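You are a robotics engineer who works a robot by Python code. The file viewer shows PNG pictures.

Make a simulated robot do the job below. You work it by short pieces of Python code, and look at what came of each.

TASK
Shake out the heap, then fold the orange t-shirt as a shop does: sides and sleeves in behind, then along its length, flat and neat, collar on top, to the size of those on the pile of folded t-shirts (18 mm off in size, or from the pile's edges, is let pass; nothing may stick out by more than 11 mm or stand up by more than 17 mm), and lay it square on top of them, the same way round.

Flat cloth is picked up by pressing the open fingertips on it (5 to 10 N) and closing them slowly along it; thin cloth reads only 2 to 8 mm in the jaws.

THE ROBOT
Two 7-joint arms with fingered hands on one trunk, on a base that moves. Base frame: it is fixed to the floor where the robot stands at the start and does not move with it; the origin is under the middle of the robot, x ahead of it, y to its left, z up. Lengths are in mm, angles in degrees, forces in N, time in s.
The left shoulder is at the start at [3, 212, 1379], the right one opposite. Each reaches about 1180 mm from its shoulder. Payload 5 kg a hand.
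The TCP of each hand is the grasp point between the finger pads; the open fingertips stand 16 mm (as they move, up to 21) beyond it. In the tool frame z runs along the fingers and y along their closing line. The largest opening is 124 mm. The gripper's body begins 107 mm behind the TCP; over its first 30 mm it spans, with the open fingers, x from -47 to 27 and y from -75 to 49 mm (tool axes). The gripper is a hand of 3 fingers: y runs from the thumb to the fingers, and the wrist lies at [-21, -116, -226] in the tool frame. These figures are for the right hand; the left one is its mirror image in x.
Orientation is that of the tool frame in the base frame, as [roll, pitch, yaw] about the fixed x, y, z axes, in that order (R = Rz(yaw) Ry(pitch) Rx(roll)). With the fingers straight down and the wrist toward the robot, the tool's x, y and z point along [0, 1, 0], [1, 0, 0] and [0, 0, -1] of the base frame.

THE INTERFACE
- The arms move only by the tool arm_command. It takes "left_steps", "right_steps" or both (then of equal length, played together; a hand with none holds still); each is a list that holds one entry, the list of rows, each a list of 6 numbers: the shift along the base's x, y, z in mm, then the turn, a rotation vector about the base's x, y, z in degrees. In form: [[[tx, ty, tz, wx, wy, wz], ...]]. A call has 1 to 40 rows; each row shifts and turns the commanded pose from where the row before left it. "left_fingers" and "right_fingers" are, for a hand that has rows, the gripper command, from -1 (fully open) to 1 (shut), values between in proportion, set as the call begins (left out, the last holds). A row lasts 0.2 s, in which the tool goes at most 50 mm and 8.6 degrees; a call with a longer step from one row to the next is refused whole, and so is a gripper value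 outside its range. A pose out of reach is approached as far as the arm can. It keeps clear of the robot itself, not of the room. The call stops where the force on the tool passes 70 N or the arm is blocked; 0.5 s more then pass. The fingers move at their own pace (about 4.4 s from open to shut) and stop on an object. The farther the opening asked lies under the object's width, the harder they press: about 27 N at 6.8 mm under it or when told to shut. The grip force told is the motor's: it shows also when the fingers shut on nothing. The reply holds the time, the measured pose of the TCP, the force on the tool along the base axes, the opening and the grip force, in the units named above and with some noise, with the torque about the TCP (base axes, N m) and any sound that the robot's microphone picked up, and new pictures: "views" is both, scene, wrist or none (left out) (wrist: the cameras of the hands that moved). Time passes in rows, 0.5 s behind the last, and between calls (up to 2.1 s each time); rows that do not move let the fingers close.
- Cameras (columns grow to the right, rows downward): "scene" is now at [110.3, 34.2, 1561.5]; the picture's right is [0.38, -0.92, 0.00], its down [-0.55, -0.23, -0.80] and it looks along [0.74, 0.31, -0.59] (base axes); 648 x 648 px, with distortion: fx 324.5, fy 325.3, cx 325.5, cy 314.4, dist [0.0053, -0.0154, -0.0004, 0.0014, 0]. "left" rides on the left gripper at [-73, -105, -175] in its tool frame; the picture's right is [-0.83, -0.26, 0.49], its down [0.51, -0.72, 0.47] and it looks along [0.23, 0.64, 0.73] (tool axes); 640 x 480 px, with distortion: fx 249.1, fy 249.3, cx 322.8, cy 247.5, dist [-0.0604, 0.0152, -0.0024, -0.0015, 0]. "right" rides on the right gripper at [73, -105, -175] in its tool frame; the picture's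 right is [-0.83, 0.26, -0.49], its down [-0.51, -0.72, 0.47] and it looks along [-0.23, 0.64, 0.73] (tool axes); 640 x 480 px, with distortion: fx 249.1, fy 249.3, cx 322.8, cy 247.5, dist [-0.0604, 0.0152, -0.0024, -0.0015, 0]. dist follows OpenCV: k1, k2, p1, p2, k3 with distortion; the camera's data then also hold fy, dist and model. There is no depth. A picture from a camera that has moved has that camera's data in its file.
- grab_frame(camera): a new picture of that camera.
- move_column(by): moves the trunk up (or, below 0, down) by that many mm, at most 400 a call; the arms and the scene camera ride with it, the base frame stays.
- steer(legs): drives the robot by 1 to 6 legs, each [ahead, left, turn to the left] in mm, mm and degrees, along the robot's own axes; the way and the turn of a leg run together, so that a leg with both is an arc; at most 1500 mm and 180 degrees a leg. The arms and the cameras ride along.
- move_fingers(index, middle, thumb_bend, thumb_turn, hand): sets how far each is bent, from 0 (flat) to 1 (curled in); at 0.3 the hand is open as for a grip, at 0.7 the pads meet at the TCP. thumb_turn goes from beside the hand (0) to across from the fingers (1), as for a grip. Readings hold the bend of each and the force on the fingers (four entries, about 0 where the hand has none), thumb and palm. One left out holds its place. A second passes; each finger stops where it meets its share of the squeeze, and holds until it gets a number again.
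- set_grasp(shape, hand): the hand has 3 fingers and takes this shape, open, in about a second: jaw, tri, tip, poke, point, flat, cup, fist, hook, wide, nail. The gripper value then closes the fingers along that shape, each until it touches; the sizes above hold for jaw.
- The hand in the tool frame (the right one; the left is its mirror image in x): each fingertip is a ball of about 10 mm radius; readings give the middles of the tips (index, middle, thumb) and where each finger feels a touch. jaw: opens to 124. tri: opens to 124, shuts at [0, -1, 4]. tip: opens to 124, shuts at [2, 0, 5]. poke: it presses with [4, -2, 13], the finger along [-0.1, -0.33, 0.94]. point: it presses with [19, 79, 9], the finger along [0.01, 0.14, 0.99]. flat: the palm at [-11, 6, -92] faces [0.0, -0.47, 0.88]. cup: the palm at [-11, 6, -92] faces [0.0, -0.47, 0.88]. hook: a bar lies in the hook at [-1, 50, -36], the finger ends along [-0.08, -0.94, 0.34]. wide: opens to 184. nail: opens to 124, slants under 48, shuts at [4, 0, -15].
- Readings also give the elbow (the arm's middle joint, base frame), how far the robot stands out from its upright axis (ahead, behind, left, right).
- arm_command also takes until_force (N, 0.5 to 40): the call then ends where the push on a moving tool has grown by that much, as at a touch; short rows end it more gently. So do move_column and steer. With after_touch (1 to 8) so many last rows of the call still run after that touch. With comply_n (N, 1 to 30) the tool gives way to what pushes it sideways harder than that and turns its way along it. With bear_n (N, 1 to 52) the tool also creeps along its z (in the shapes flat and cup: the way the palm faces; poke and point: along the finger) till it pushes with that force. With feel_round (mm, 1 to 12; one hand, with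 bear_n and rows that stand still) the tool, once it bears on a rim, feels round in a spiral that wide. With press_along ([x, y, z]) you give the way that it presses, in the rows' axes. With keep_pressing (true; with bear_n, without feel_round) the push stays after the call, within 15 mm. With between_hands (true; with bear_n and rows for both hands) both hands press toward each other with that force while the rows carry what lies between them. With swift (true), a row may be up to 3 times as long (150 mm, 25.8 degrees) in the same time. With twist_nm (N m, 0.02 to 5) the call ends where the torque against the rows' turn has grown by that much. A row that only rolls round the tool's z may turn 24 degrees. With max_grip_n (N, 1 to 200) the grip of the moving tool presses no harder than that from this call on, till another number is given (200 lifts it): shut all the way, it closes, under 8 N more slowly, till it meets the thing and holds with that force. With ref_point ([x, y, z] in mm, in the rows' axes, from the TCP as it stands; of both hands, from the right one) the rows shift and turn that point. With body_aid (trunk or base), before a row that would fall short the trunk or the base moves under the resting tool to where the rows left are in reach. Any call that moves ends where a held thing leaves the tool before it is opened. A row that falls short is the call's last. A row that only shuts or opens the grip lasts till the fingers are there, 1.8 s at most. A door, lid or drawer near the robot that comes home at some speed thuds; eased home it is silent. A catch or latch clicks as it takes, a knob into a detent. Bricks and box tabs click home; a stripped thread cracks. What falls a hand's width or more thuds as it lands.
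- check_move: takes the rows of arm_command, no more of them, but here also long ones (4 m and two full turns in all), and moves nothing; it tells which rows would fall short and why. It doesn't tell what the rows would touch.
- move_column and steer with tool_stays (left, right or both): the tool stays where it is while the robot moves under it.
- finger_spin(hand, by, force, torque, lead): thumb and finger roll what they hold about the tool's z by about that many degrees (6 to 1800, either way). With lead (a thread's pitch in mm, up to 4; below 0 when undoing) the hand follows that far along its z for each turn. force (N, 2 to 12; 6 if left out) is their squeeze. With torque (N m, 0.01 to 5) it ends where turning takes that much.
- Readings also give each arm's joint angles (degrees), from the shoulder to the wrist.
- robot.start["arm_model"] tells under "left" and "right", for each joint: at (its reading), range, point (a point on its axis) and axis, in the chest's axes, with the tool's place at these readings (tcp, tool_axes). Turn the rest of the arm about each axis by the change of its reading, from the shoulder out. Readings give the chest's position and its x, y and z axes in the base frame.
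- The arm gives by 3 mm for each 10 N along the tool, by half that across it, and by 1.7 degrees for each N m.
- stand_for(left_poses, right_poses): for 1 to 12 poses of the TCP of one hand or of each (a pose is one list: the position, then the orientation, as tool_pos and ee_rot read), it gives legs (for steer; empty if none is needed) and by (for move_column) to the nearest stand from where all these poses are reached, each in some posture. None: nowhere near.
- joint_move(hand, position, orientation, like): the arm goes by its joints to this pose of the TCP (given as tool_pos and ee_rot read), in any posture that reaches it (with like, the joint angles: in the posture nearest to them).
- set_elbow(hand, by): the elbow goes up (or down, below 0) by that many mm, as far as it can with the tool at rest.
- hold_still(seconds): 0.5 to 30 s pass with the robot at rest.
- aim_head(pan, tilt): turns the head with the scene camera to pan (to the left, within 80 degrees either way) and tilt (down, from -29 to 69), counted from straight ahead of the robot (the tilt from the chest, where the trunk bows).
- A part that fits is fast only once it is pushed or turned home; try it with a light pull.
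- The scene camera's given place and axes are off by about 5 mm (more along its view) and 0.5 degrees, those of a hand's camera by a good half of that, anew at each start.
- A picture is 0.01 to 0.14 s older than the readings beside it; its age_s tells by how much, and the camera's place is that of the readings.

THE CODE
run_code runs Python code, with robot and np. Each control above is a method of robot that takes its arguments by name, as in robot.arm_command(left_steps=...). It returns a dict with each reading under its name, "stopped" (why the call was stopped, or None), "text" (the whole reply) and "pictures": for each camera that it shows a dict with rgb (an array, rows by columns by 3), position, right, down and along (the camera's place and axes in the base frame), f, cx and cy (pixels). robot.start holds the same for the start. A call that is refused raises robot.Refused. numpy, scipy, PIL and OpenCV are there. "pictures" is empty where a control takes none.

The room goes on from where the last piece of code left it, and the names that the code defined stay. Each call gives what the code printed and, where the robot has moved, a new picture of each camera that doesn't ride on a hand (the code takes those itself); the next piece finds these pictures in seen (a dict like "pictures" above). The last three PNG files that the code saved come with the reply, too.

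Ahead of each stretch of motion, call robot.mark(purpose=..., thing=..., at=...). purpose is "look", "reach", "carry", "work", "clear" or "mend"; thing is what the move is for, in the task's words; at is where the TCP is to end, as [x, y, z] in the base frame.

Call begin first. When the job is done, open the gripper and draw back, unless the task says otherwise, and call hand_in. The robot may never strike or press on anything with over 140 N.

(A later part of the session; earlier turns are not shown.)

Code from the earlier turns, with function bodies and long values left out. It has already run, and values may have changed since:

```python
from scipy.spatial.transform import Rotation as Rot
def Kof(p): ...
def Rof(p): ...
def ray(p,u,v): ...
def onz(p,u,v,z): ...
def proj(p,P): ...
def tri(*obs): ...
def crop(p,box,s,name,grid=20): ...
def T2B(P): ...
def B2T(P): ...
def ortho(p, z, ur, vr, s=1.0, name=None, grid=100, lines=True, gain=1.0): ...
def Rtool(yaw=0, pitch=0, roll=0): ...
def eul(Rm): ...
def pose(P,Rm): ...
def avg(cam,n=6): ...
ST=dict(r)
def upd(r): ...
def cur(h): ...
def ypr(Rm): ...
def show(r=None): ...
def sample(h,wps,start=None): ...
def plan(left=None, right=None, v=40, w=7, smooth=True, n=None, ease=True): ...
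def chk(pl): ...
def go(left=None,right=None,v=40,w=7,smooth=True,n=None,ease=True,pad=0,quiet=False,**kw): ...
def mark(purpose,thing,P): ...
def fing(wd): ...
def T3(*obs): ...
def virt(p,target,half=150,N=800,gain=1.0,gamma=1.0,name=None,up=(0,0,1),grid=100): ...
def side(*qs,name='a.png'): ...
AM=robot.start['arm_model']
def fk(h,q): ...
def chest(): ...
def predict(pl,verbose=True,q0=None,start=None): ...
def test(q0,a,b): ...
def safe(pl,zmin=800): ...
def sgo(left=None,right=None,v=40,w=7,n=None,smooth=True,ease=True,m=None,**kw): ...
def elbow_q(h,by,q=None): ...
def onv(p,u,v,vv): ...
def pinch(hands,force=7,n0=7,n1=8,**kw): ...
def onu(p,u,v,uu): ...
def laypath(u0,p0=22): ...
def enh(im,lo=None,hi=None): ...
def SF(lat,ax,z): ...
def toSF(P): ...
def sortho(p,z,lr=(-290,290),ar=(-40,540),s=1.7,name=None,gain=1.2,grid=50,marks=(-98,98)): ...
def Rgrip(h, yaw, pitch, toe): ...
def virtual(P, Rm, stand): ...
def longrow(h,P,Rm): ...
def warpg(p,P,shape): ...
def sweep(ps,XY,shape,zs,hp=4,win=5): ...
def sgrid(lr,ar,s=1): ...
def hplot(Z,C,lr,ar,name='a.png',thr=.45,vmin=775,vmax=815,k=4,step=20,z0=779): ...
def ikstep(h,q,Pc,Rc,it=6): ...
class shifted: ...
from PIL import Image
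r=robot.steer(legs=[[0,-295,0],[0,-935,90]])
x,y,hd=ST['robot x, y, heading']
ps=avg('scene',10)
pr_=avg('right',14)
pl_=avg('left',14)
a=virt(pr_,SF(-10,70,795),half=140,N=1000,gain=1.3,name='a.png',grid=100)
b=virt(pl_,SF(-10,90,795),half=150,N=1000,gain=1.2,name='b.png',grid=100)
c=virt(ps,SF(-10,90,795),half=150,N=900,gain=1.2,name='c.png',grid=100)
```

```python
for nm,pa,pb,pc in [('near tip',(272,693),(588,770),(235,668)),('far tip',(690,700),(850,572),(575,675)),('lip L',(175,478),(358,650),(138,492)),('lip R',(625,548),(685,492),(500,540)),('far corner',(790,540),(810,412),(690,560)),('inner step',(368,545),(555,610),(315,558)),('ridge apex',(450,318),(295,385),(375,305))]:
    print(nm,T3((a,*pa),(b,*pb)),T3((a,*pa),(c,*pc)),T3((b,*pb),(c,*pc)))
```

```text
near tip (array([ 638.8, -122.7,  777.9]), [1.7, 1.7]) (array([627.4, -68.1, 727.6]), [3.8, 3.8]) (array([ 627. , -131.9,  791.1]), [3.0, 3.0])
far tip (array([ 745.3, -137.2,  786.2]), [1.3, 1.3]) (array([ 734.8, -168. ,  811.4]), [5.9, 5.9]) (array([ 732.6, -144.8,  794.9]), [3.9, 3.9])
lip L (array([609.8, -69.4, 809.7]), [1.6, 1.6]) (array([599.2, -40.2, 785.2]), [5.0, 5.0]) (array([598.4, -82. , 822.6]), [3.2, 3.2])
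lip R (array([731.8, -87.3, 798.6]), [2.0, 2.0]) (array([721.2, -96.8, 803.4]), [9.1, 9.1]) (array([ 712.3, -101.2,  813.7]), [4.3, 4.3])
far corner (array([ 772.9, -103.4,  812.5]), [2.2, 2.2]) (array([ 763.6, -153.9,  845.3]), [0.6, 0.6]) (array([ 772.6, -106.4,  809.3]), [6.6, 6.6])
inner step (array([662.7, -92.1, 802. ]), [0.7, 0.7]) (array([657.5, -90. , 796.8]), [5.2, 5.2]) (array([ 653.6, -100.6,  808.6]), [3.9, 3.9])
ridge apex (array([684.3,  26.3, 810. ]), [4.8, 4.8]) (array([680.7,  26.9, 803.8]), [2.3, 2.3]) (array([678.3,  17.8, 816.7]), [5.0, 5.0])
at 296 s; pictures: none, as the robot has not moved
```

```python
RL=Rtool(62,3); RR=Rtool(116,3)
r=sgo(left=[((560,-60,925),None),((640,-8,852),RL)],right=[((752,-150,915),None),((744,-15,852),RR)],v=42,w=7,
      m=('reach','curled hem of the orange t-shirt',(640,-8,852)),left_fingers=fing(12),right_fingers=fing(12))
pr_=avg('right',8); pl_=avg('left',8)
Image.fromarray(np.hstack([pl_['rgb'],pr_['rgb']]).astype(np.uint8)).save('c.png')
a=virt(pr_,(690,-50,800),half=140,N=900,gain=1.2,name='a.png',grid=100)
b=virt(pl_,(690,-50,800),half=140,N=900,gain=1.2,name='b.png',grid=100)
for h in ('left','right'): print(B2T(np.array(ST[h+'_fingertips'])).round())
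```

```text
left pred vmax -47 zmin 1001 err 14.6 elbow [ 498. -546. 1194.] q [ 70.  -4. -32.  17.  43. -40. -26.]
right pred vmax -55 zmin 1012 err 0.0 elbow [ 913. -539. 1181.] q [ 69.   9. -57.  28.  63. -39. -15.]
left hand would fall short: row 11, 12 (row 11: the arm is stretched; short by 14.0 mm and 2.0 degrees; the last pose is in reach with the trunk moved by -100.0 mm; with body_aid the robot looks for a place from which the rows are in reach)
left fingertips at the last pose, as now bent (base frame): [[627.0, 202.0, 855.0], [604.0, 208.0, 855.0], [609.0, 157.0, 855.0]]
right fingertips at the last pose, as now bent (base frame): [[672.0, 238.0, 856.0], [690.0, 255.0, 856.0], [753.0, 164.0, 851.0]]
NOT MOVED
[[ -2.  24.   5.]
 [ 22.  18.   5.]
 [ -8. -24.   3.]]
[[ 24.  50.   5.]
 [ -0.  56.   5.]
 [-16. -54.   4.]]
at 296 s; pictures: scene, c.png, a.png, b.png
```

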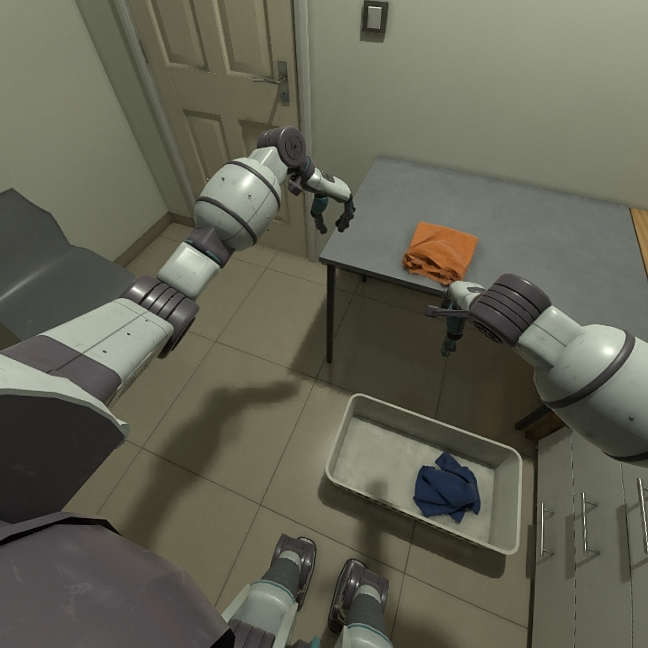

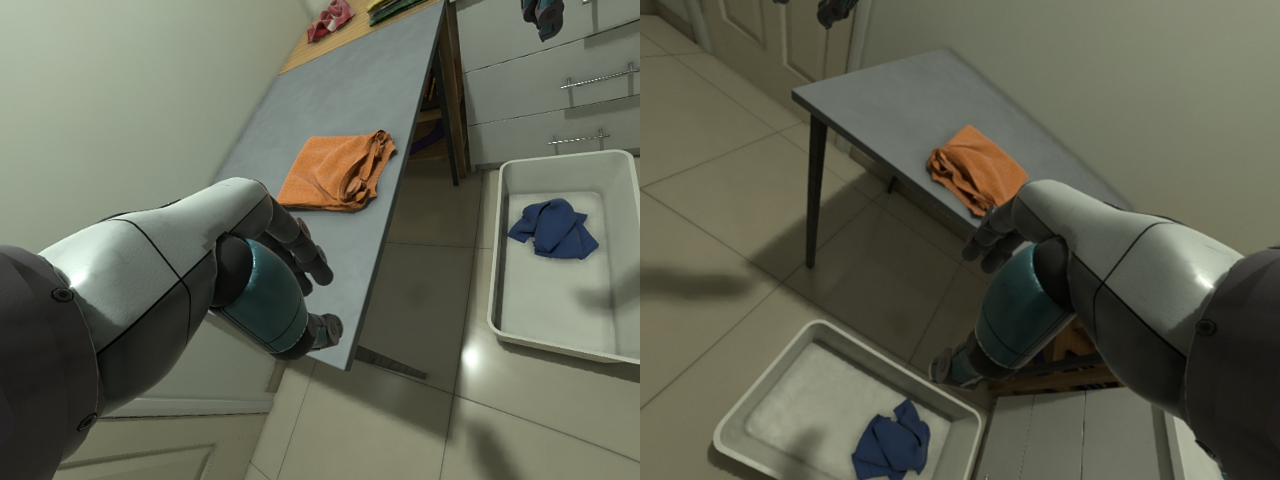

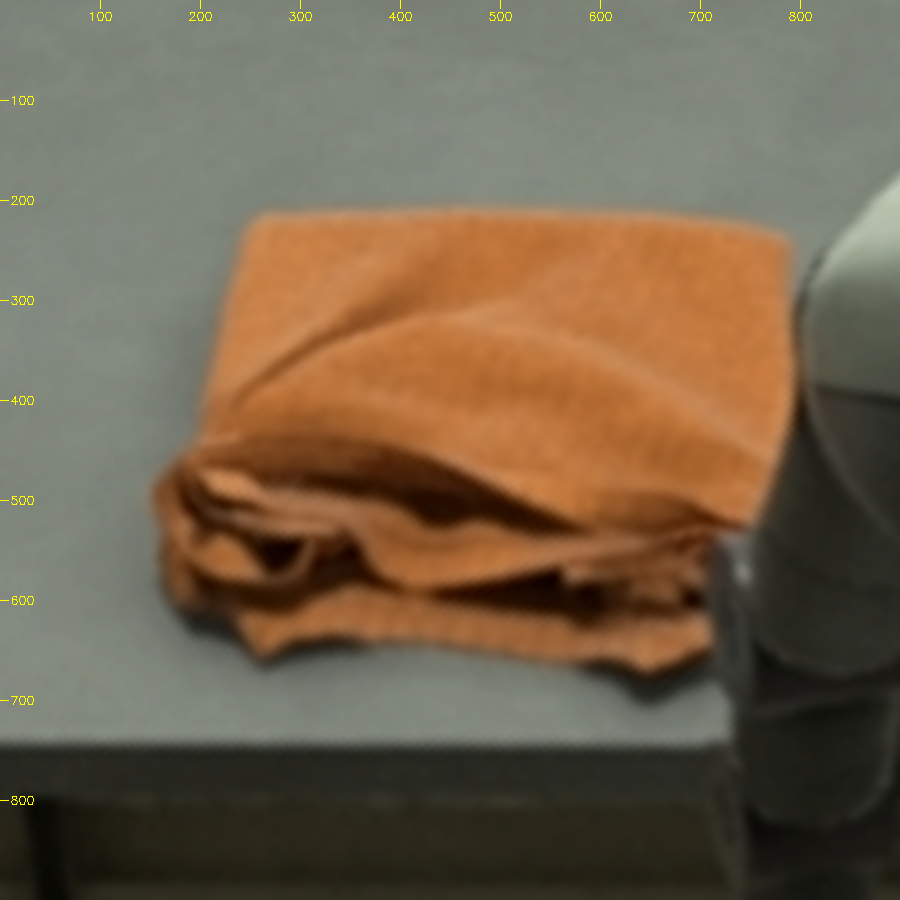

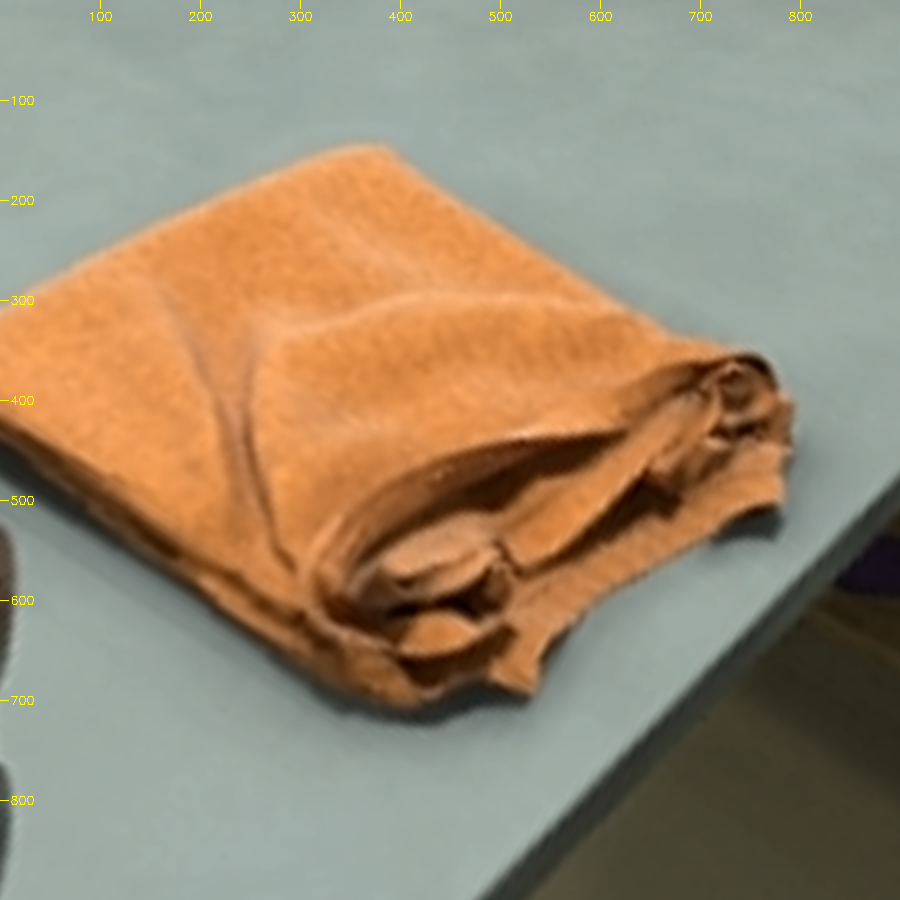

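```python
r=sgo(left=[((540,-110,925),None),((640,-55,895),RL)],right=[((750,-200,915),None),((744,-60,895),RR)],v=42,w=7,
      m=('reach','curled hem of the orange t-shirt',(640,-55,895)),left_fingers=fing(12),right_fingers=fing(12))
if r is not None and not r['stopped']:
    r=robot.move_column(by=-280,tool_stays='both');show(r);print(r['text'][:300]);print(ST['chest axes'],ST['trunk travel left (down, up)'])
pr_=avg('right',8); pl_=avg('left',8)
Image.fromarray(np.hstack([pl_['rgb'],pr_['rgb']]).astype(np.uint8)).save('c.png')
```

```text
left pred vmax -92 zmin 999 err 0.0 elbow [ 447. -585. 1118.] q [ 59.   2. -29.  45.  33. -55. -14.]
right pred vmax -100 zmin 1029 err 0.0 elbow [1004. -564. 1163.] q [ 66.  20. -61.  54.  55. -46.   4.]
stopped: None
left P [639.6 -53.3 902.1] ypr [61.9  3.3  0.4] F [0.3 0.3 0.5] w 13.5 g 0.1 elbow [ 446. -585. 1119.] q [ 60.   2. -29.  46.  32. -55. -14.]
right P [744.1 -58.5 900. ] ypr [116.2   3.3  -0.2] F [-0.5 -0.2  0.2] w 12.3 g 0.1 elbow [1003. -566. 1161.] q [ 66.  20. -59.  54.  54. -47.   3.]
t 299.1 base [ 670. -987.] 91.8 out [1000.0, 260.0, 300.0, 440.0] chest [  670. -1001.  1383.]
stopped: None
left P [639.7 -55.  896.1] ypr [61.9  3.   0. ] F [0.3 0.3 0.5] w 13.5 g 0.0 elbow [ 409. -481.  853.] q [ 91.   6. -24.  82.  30. -90.  -0.]
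right P [743.6 -59.7 893.8] ypr [115.9   3.    0. ] F [-0.3 -0.4  0.3] w 12.3 g 0.0 elbow [1085. -475.  940.] q [101.  30. -49.  87.  52. -77.  18.]
t 303.9 base [ 670. -987.] 91.8 out [1000.0, 300.0, 330.0, 530.0] chest [ 667. -902. 1108.]
t: 303.9
left_tool_pos: [627.8, 134.4, 896.1]
left_ee_rot: [177.0, 0.0, 168.9]
left_contact_force: [0.2, 0.4, 0.5]
left_torque: [-0.1, 0.06, 0.03]
left_width: 13.5
left_grip_force: 0.0
left_shape: jaw
left_bend: [0.66, 0.67, 0.65, 1.0]
left_finger forces: [0.0, 0.1, 0.1, 0.0, 0.0, 0.0]
left_fingerti
[[-0.2609, 0.7697, -0.5827], [-0.9471, -0.321, 0.0], [-0.187, 0.5519, 0.8127]] [-285.0, 279.0]
at 304 s; pictures: scene, c.png
```

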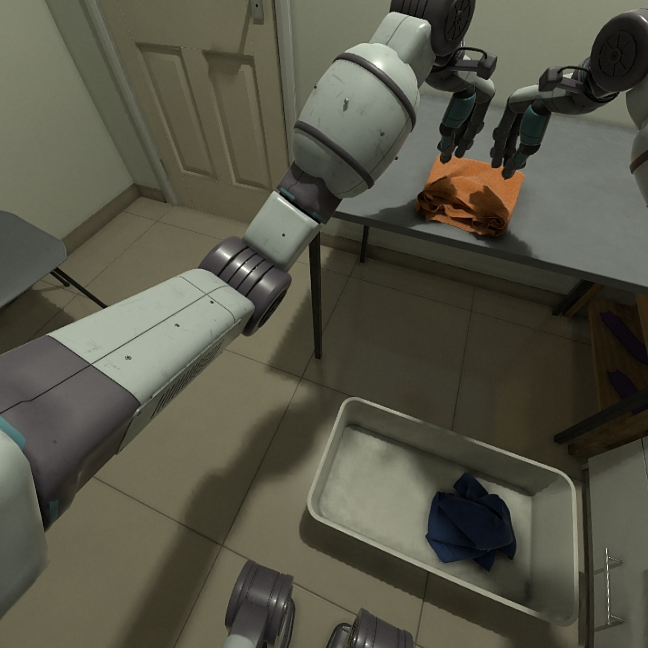

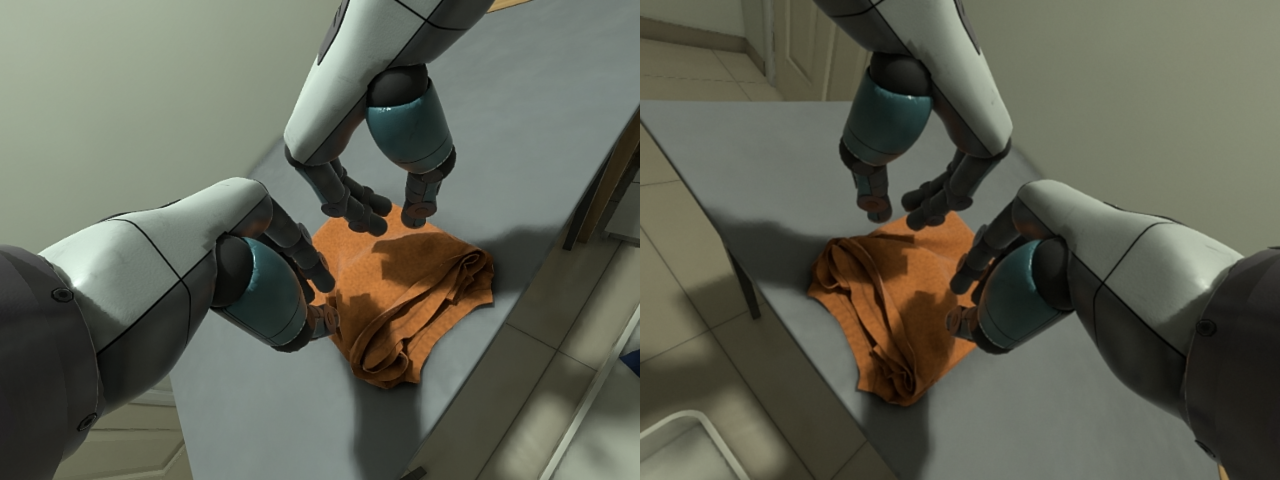

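```python
pr_=avg('right',12); pl_=avg('left',12)
a=virt(pr_,(690,-70,800),half=125,N=1000,gain=1.5,gamma=.85,name='a.png',grid=100,up=(0,1,0))
b=virt(pl_,(690,-70,800),half=125,N=1000,gain=1.4,gamma=.85,name='b.png',grid=100,up=(0,1,0))
print(B2T(np.array(pr_['position'])),B2T(np.array(pl_['position'])))
```

```text
[ 727.77101915 -194.37282138 1062.3       ] [ 651.42564792 -189.9587198  1065.8       ]
at 304 s; pictures: a.png, b.png
```

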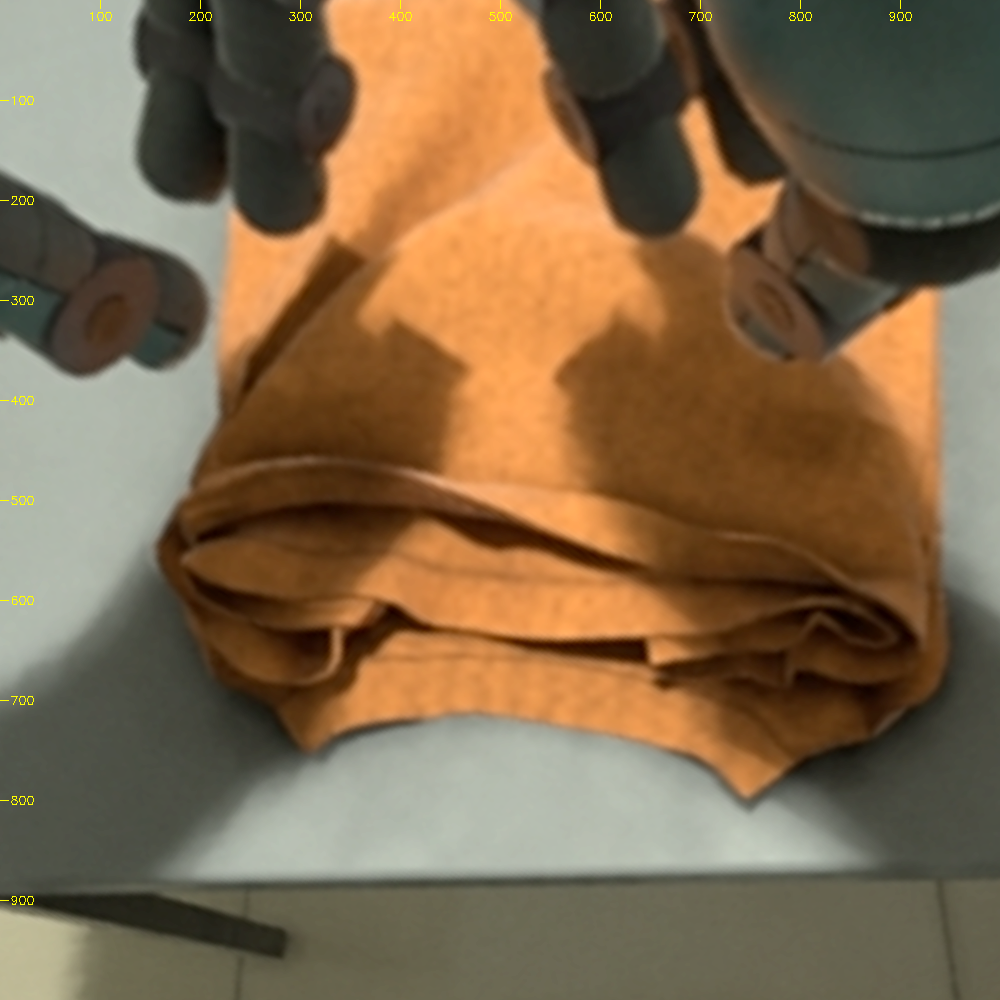

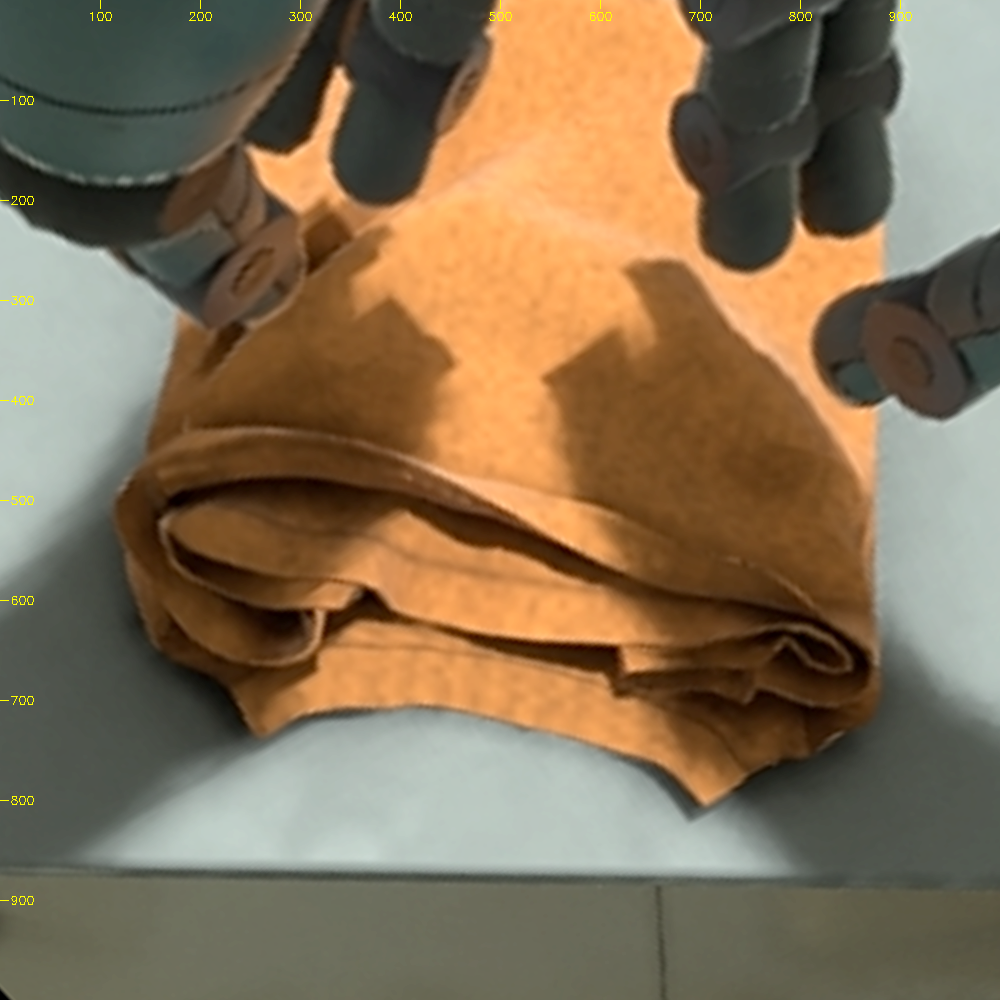

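```python
L=[((640,-18,850),None),((640,-22,820),None),((639,-55,815),None),((638,-92,813),None),((638,-112,845),None)]
R=[((738,-30,850),None),((738,-36,819),None),((738,-66,814),None),((738,-100,812),None),((738,-118,845),None)]
r=sgo(left=L,right=R,v=14,w=7,m=('work','smooth the hem of the orange t-shirt',(638,-112,845)))
pr_=avg('right',10); pl_=avg('left',10)
a=virt(pr_,(690,-70,800),half=135,N=1000,gain=1.5,gamma=.85,name='a.png',grid=100,up=(0,1,0))
b=virt(pl_,(690,-70,800),half=135,N=1000,gain=1.4,gamma=.85,name='b.png',grid=100,up=(0,1,0))
```

```text
left pred vmax -56 zmin 714 err 0.0 elbow [ 392. -524.  795.] q [ 83.   8. -24.  93.  29. -91.   2.]
right pred vmax -70 zmin 818 err 0.0 elbow [1114. -508.  904.] q [ 95.  34. -49.  98.  49. -76.  24.]
too close left
NOT MOVED
at 304 s; pictures: scene, a.png, b.png
```

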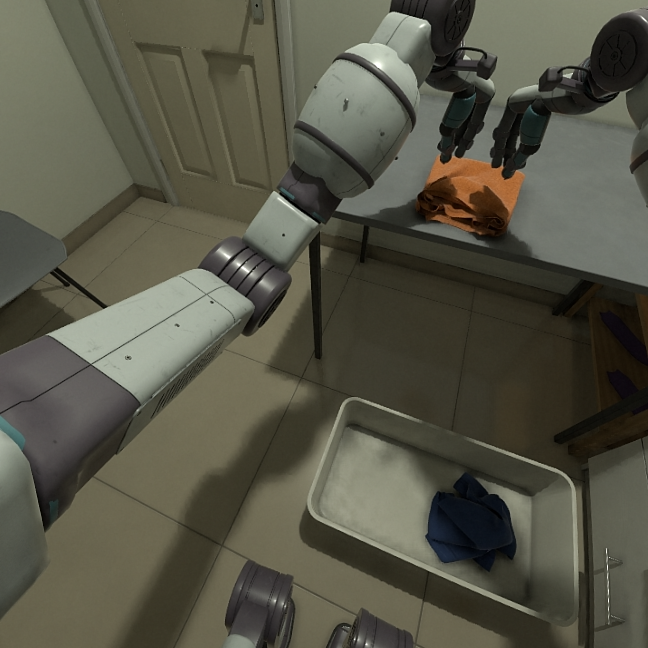

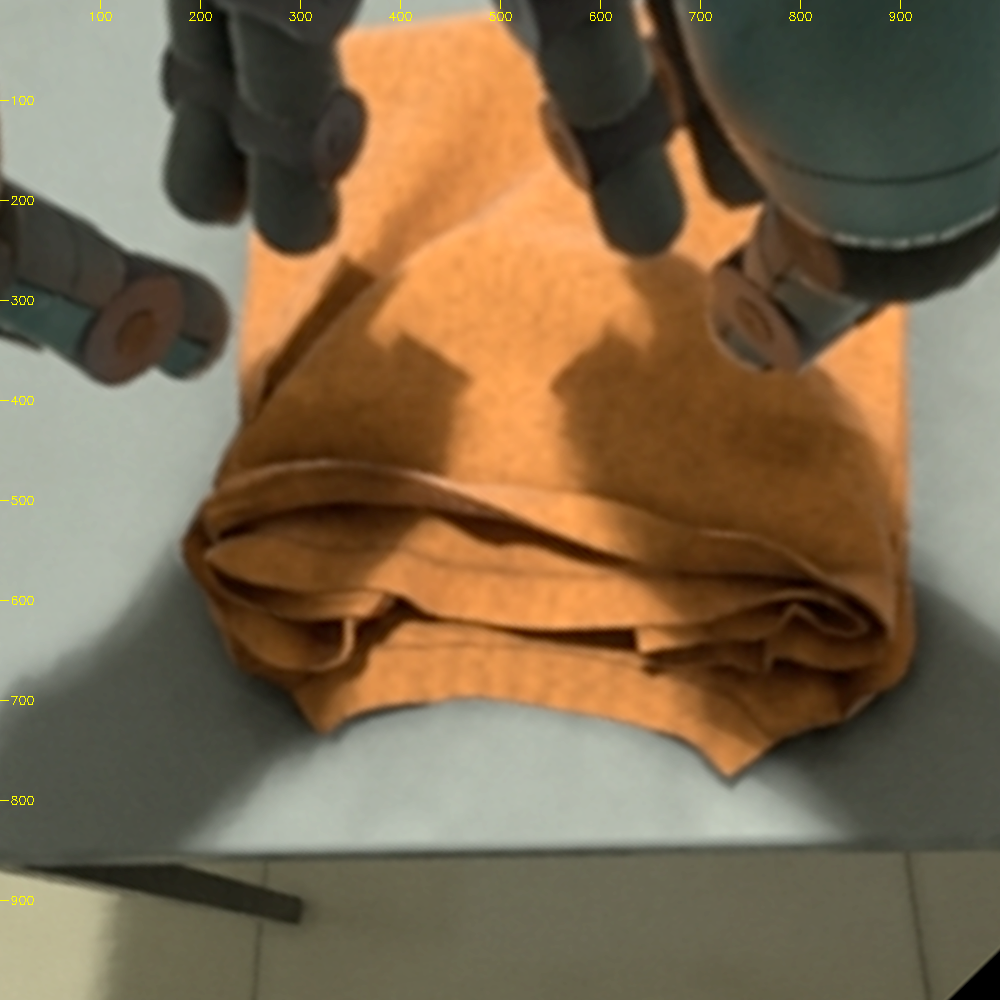

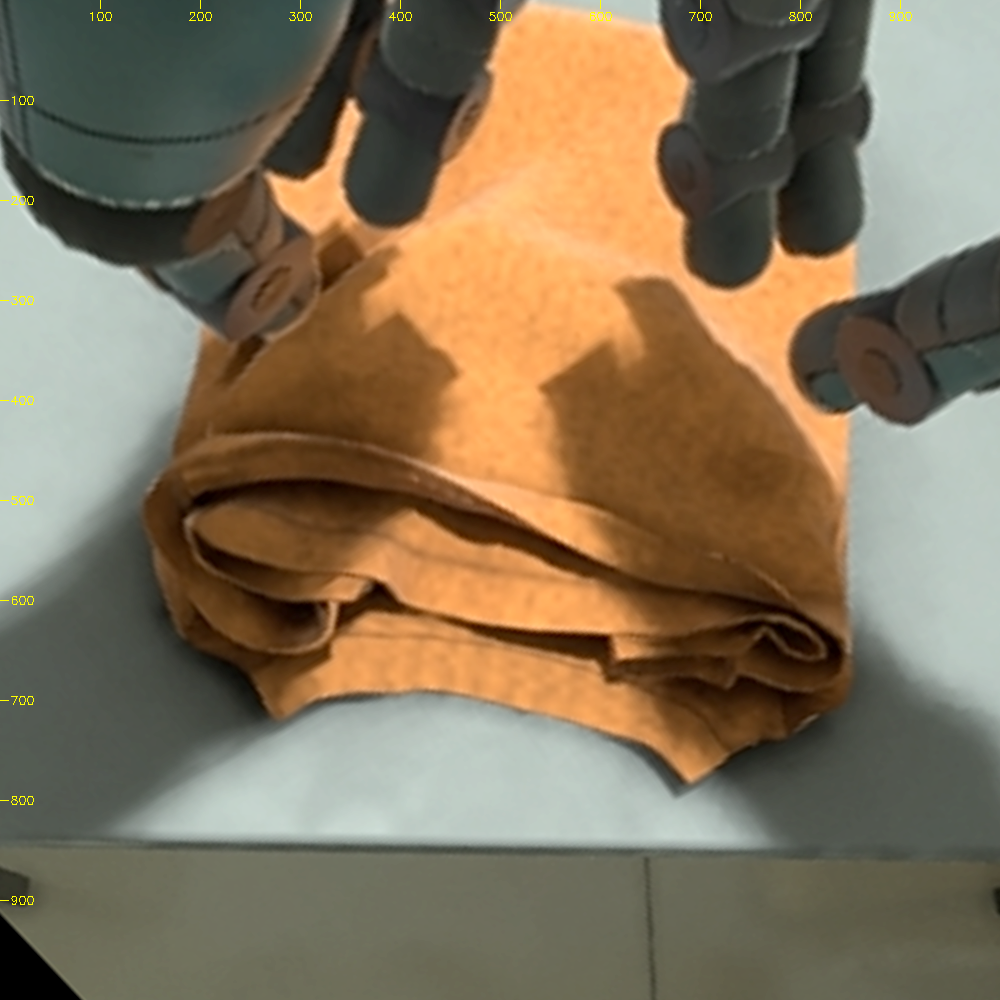

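```python
BOX={'table':((330,-162,752),(1350,540,780)),'side':((1345,-165,0),(1900,540,780)),'chest':((1312,-935,0),(1900,-160,805)),
     'clutter':((1400,-935,800),(1900,-230,860)),'lid':((1600,-960,800),(1900,-450,1120)),'pile':((1375,-148,780),(1580,95,835)),'wall':((-500,535,0),(2000,600,2500))}
def bdist(P,b):
    lo,hi=np.array(b[0]),np.array(b[1]);return np.linalg.norm(np.maximum(np.maximum(lo-P,P-hi),0),axis=-1)
def links(h,q,c,A):
    p,Rm,pts,_=fk(h,q);W=B2T(pts@A.T+c);S=[];Rr=[]
    for t in (.3,.6,1.): S.append(W[1]+(W[3]-W[1])*t);Rr.append(75)
    for t,rr in ((.2,75),(.4,90),(.6,90),(.8,65),(1.,62)): S.append(W[3]+(W[5]-W[3])*t);Rr.append(rr)
    sx=1 if h=='right' else -1
    for pt,rr in (((-10*sx,-60,-160),45),((73*sx,-105,-175),25),((-5*sx,-10,-110),45)):
        S.append(B2T(A@(p+Rm@np.array(pt))+c));Rr.append(rr)
    return np.array(S),np.array(Rr),W
def predict(pl,verbose=True,q0=None,cA=None):
    c,A=cA or chest();res={}
    for h in ('left','right'):
        if h+'_steps' not in pl: continue
        q=np.array(q0[h] if q0 is not None else ST[h+'_joint angles'],float);p,Rm,_,_=fk(h,q);p=A@p+c;Rm=A@Rm
        best=(1e9,'',0);emax=0
        for row in pl[h+'_steps'][0]:
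            p=p+row[:3];Rm=Rot.from_rotvec(np.radians(row[3:])).as_matrix()@Rm
            q,e,pts=ikstep(h,q,A.T@(p-c),A.T@Rm,3);S,Rr,W=links(h,q,c,A);emax=max(emax,e)
            for k,b in BOX.items():
                d=bdist(S,b)-Rr
                if d.min()<best[0]: best=(round(d.min()),k,int(d.argmin()))
        res[h]=(best,emax,q,W[3])
        if verbose: print(h,'clear',best,'err',round(emax,1),'elbow',W[3].round(),'q',q.round())
    return res
def safe(pl,margin=12):
    res=predict(pl);c=robot.check_move(**{k:[v[0][:40]] for k,v in pl.items()})
    ok='every row is in reach' in c['text']
    if not ok: print(c['text'][:700])
    for h,x in res.items():
        if x[0][0]<margin: ok=False;print('too close',h)
    return ok
r=sgo(left=L,right=R,v=14,w=7,m=('work','smooth the hem of the orange t-shirt',(638,-112,845)))
pr_=avg('right',10); pl_=avg('left',10)
a=virt(pr_,(690,-70,800),half=135,N=1000,gain=1.5,gamma=.85,name='a.png',grid=100,up=(0,1,0))
b=virt(pl_,(690,-70,800),half=135,N=1000,gain=1.4,gamma=.85,name='b.png',grid=100,up=(0,1,0))
```

```text
left clear (98, 'table', 10) err 0.0 elbow [ 392. -524.  795.] q [ 83.   8. -24.  93.  29. -91.   2.]
right clear (96, 'table', 10) err 0.0 elbow [1114. -508.  904.] q [ 95.  34. -49.  98.  49. -76.  24.]
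stopped: None
left P [ 638.3 -110.2  851.9] ypr [61.9  3.1  0. ] F [0.  0.4 0.4] w 13.3 g 0.0 elbow [ 336. -511.  830.] q [ 87.  15. -34.  93.  37. -87.  10.]
right P [ 738.8 -117.5  851.8] ypr [116.   3.   0.] F [-0.2 -0.   0.1] w 12.3 g 0.0 elbow [1112. -506.  906.] q [ 95.  34. -49.  98.  50. -77.  23.]
t 308.6 base [ 670. -987.] 91.8 out [940.0, 300.0, 410.0, 550.0] chest [ 667. -902. 1108.]
at 309 s; pictures: scene, a.png, b.png
```

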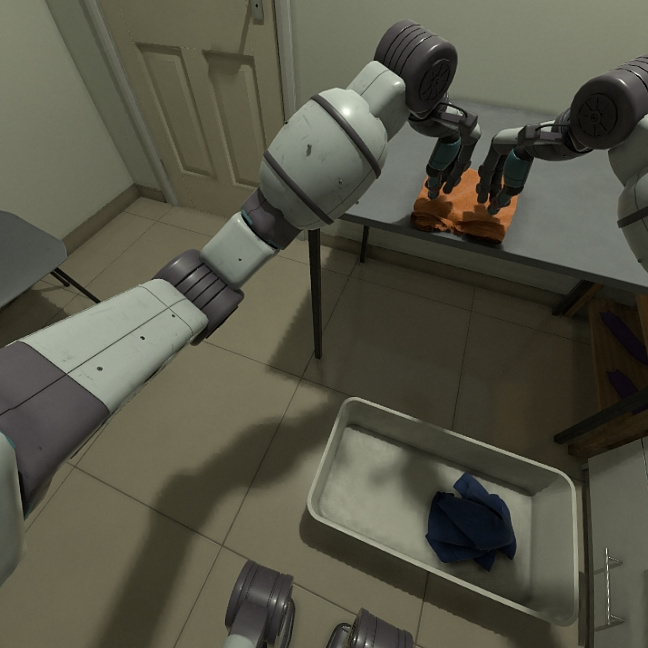

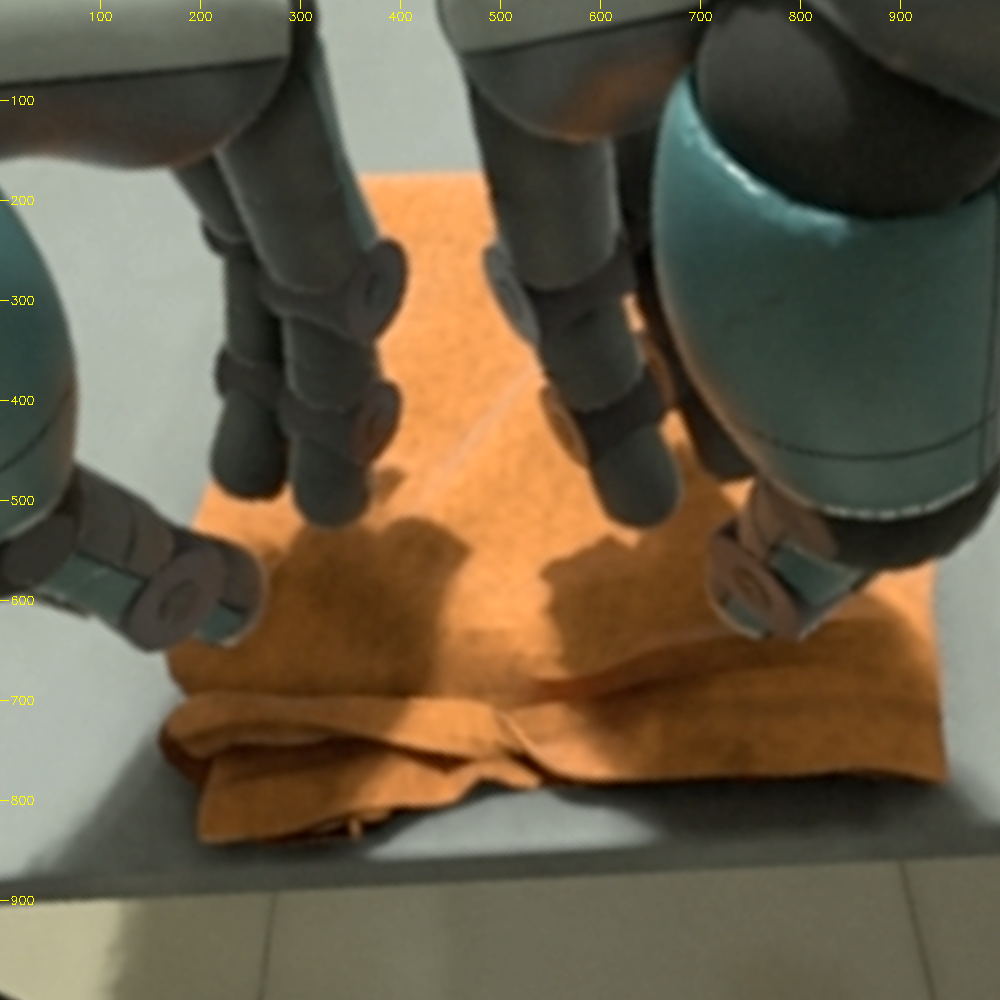

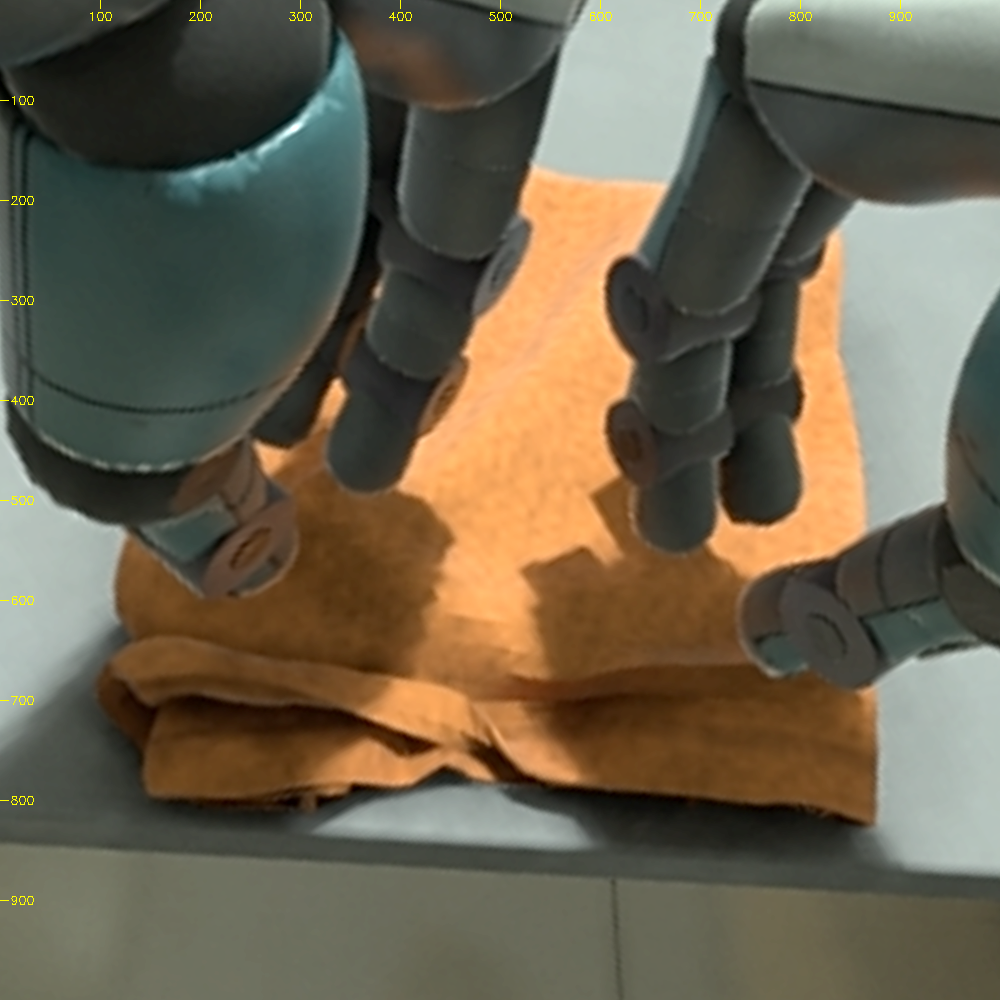

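```python
for nm,pa,pb in [('hem R',(945,778),(877,825)),('hem L inner',(200,842),(148,795)),('lip L',(163,738),(98,690)),('notch',(480,765),(447,752)),('twist',(503,712),(475,705)),('tab',(355,835),(308,808))]:
    print(nm,T3((a,*pa),(b,*pb)))
print('fold',B2T(onz(a,420,172,808)).round(),B2T(onz(b,600,180,808)).round())
print('edge',B2T(onz(a,100,895,779)).round(),B2T(onz(a,950,855,779)).round(),B2T(onz(b,100,848,779)).round(),B2T(onz(b,950,890,779)).round())
ps=avg('scene',14)
c=virt(ps,(690,-90,795),half=140,N=1000,gain=1.6,gamma=.85,name='c.png',grid=100)
Image.fromarray(np.hstack([pl_['rgb'],pr_['rgb']]).astype(np.uint8)).resize((1920,720),Image.LANCZOS).save('a.png')
```

```text
hem R (array([ 788.7, -147.9,  783.3]), [1.0, 1.0])
hem L inner (array([ 611.8, -150.3,  777.4]), [0.8, 0.8])
lip L (array([ 594.1, -120.9,  773.1]), [1.1, 1.1])
notch (array([ 681. , -132.9,  773.9]), [1.0, 1.0])
twist (array([ 687.4, -120.8,  777.5]), [0.7, 0.7])
tab (array([ 648.2, -146.8,  767.4]), [0.7, 0.7])
fold [663.  77. 808.] [724.  71. 808.]
edge [ 590. -164.  779.] [ 786. -165.  779.] [ 604. -163.  779.] [ 807. -160.  779.]
at 309 s; pictures: c.png, a.png
```

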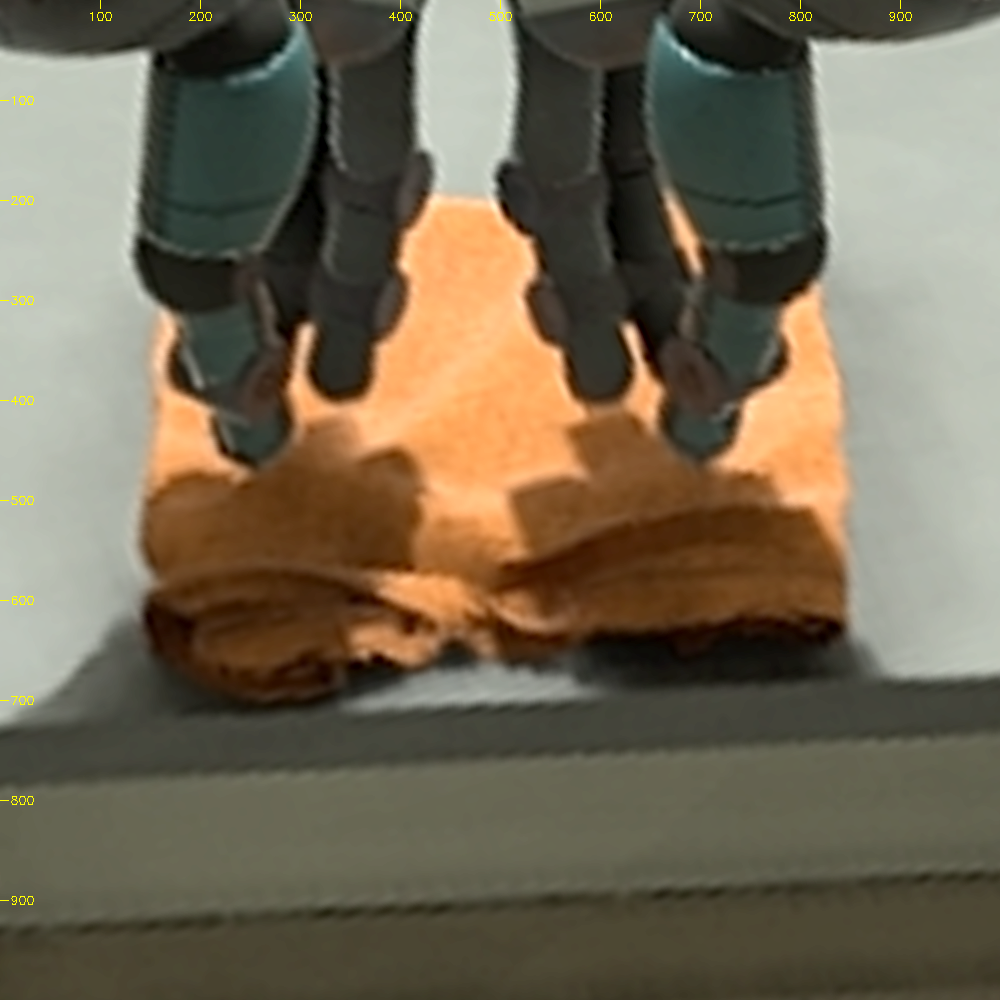

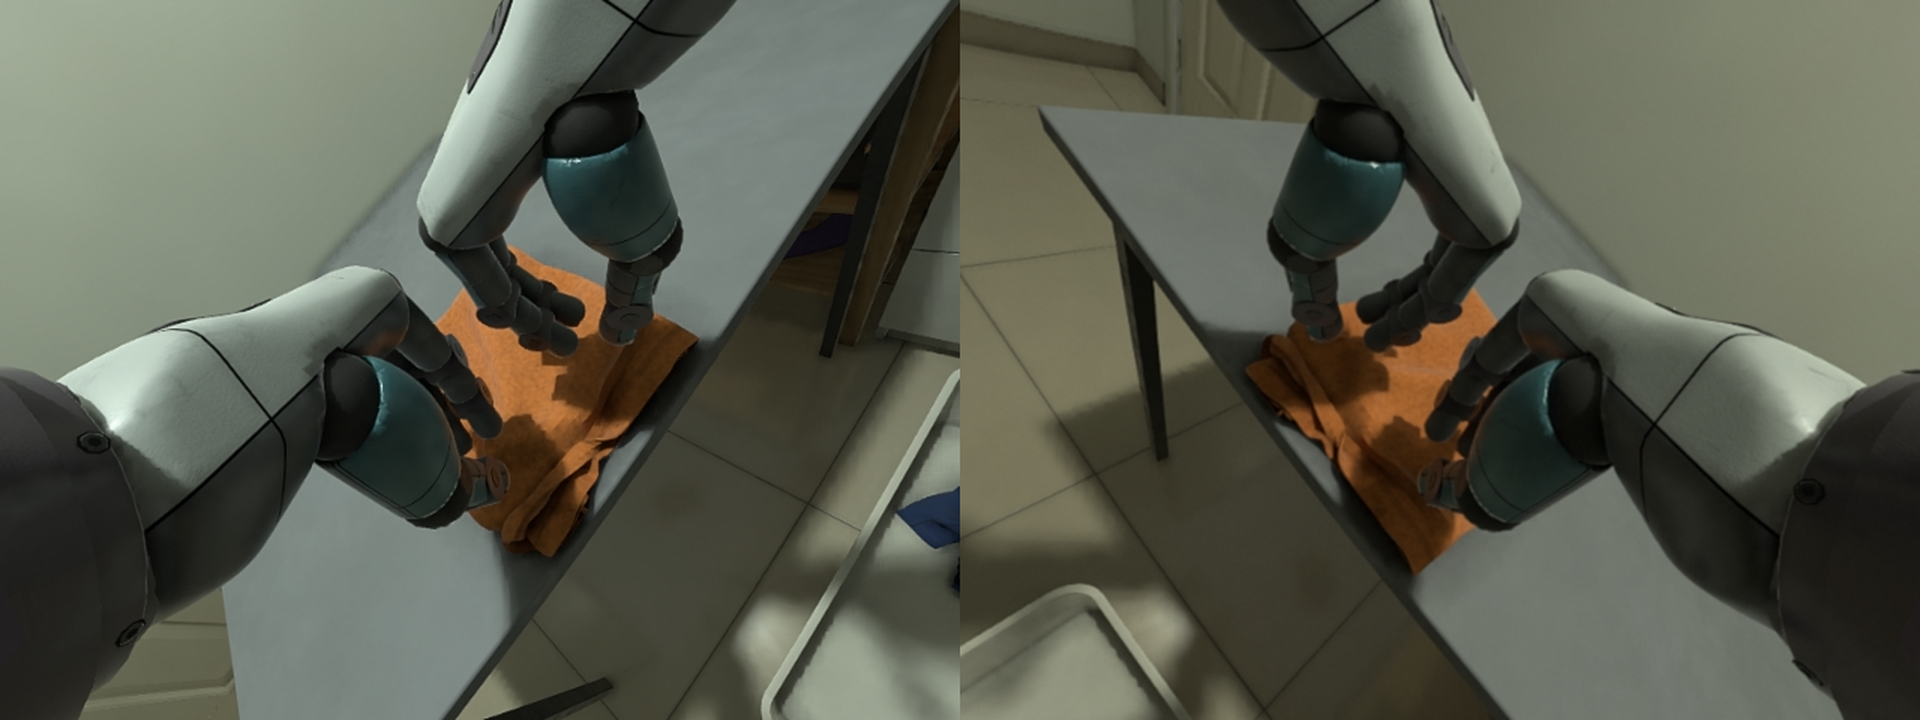

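```python
RL=Rtool(66,-12); RR=Rtool(114,-12)
r=sgo(left=[((636,-78,842),RL),((636,-76,816),None)],right=[((748,-80,842),RR),((748,-78,816),None)],v=16,w=6,m=('mend','hem flap of the orange t-shirt',(636,-76,806)))
if r is not None:
    r=robot.arm_command(left_steps=[[[0]*6]*5],bear_n=3);show(r);print(ST['left_touch'] if 'left_touch' in r else None, ST['left_finger forces'])
    pr_=avg('right',8); pl_=avg('left',8)
    a=virt(pr_,(690,-100,800),half=135,N=1000,gain=1.5,gamma=.85,name='a.png',grid=100,up=(0,1,0))
    b=virt(pl_,(690,-100,800),half=135,N=1000,gain=1.4,gamma=.85,name='b.png',grid=100,up=(0,1,0))
    for h in ('left','right'):
        P,Rm=cur(h);print(h,ST[h+'_fingertips'],ST[h+'_bend'])
```

```text
left clear (100, 'table', 10) err 0.0 elbow [ 381. -473.  876.] q [ 95.  10. -37.  74.  37. -93.  10.]
right clear (100, 'table', 10) err 0.0 elbow [1055. -465.  933.] q [101.  27. -53.  79.  54. -85.  17.]
stopped: None
left P [635.7 -76.  815.3] ypr [ 66.  -12.3   0.1] F [0.2 0.4 0.9] w 13.3 g 0.0 elbow [ 366. -468.  888.] q [ 96.  12. -41.  74.  41. -92.  12.]
right P [747.4 -77.4 816.2] ypr [114.1 -11.9   0. ] F [ 0.1 -0.1  0.6] w 12.3 g 0.1 elbow [1056. -464.  934.] q [101.  27. -53.  79.  55. -85.  17.]
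t 310.2 base [ 670. -987.] 91.8 out [980.0, 300.0, 380.0, 500.0] chest [ 667. -902. 1108.]
stopped: None
left P [636.1 -76.4 812. ] ypr [ 66.  -12.2   0.1] F [0.2 0.4 0.9] w 13.3 g 0.0 elbow [ 366. -470.  886.] q [ 96.  12. -41.  74.  41. -92.  12.]
right P [747.4 -77.6 816.4] ypr [114.1 -11.8   0. ] F [-0.2 -0.   0.6] w 12.3 g 0.1 elbow [1056. -464.  934.] q [101.  27. -53.  79.  55. -85.  17.]
t 311.6 base [ 670. -987.] 91.8 out [980.0, 300.0, 380.0, 500.0] chest [ 667. -902. 1108.]
None [0.0, 0.0, 0.0, 0.0, 0.1, 0.2]
left [[-8.0, 15.6, 5.4], [14.6, 14.9, 5.1], [-0.4, -17.3, 3.3]] [0.66, 0.66, 0.65, 1.0]
right [[8.6, 14.7, 5.0], [-16.0, 16.3, 5.7], [1.0, -17.4, 3.3]] [0.67, 0.66, 0.66, 1.0]
at 314 s; pictures: scene, a.png, b.png
```

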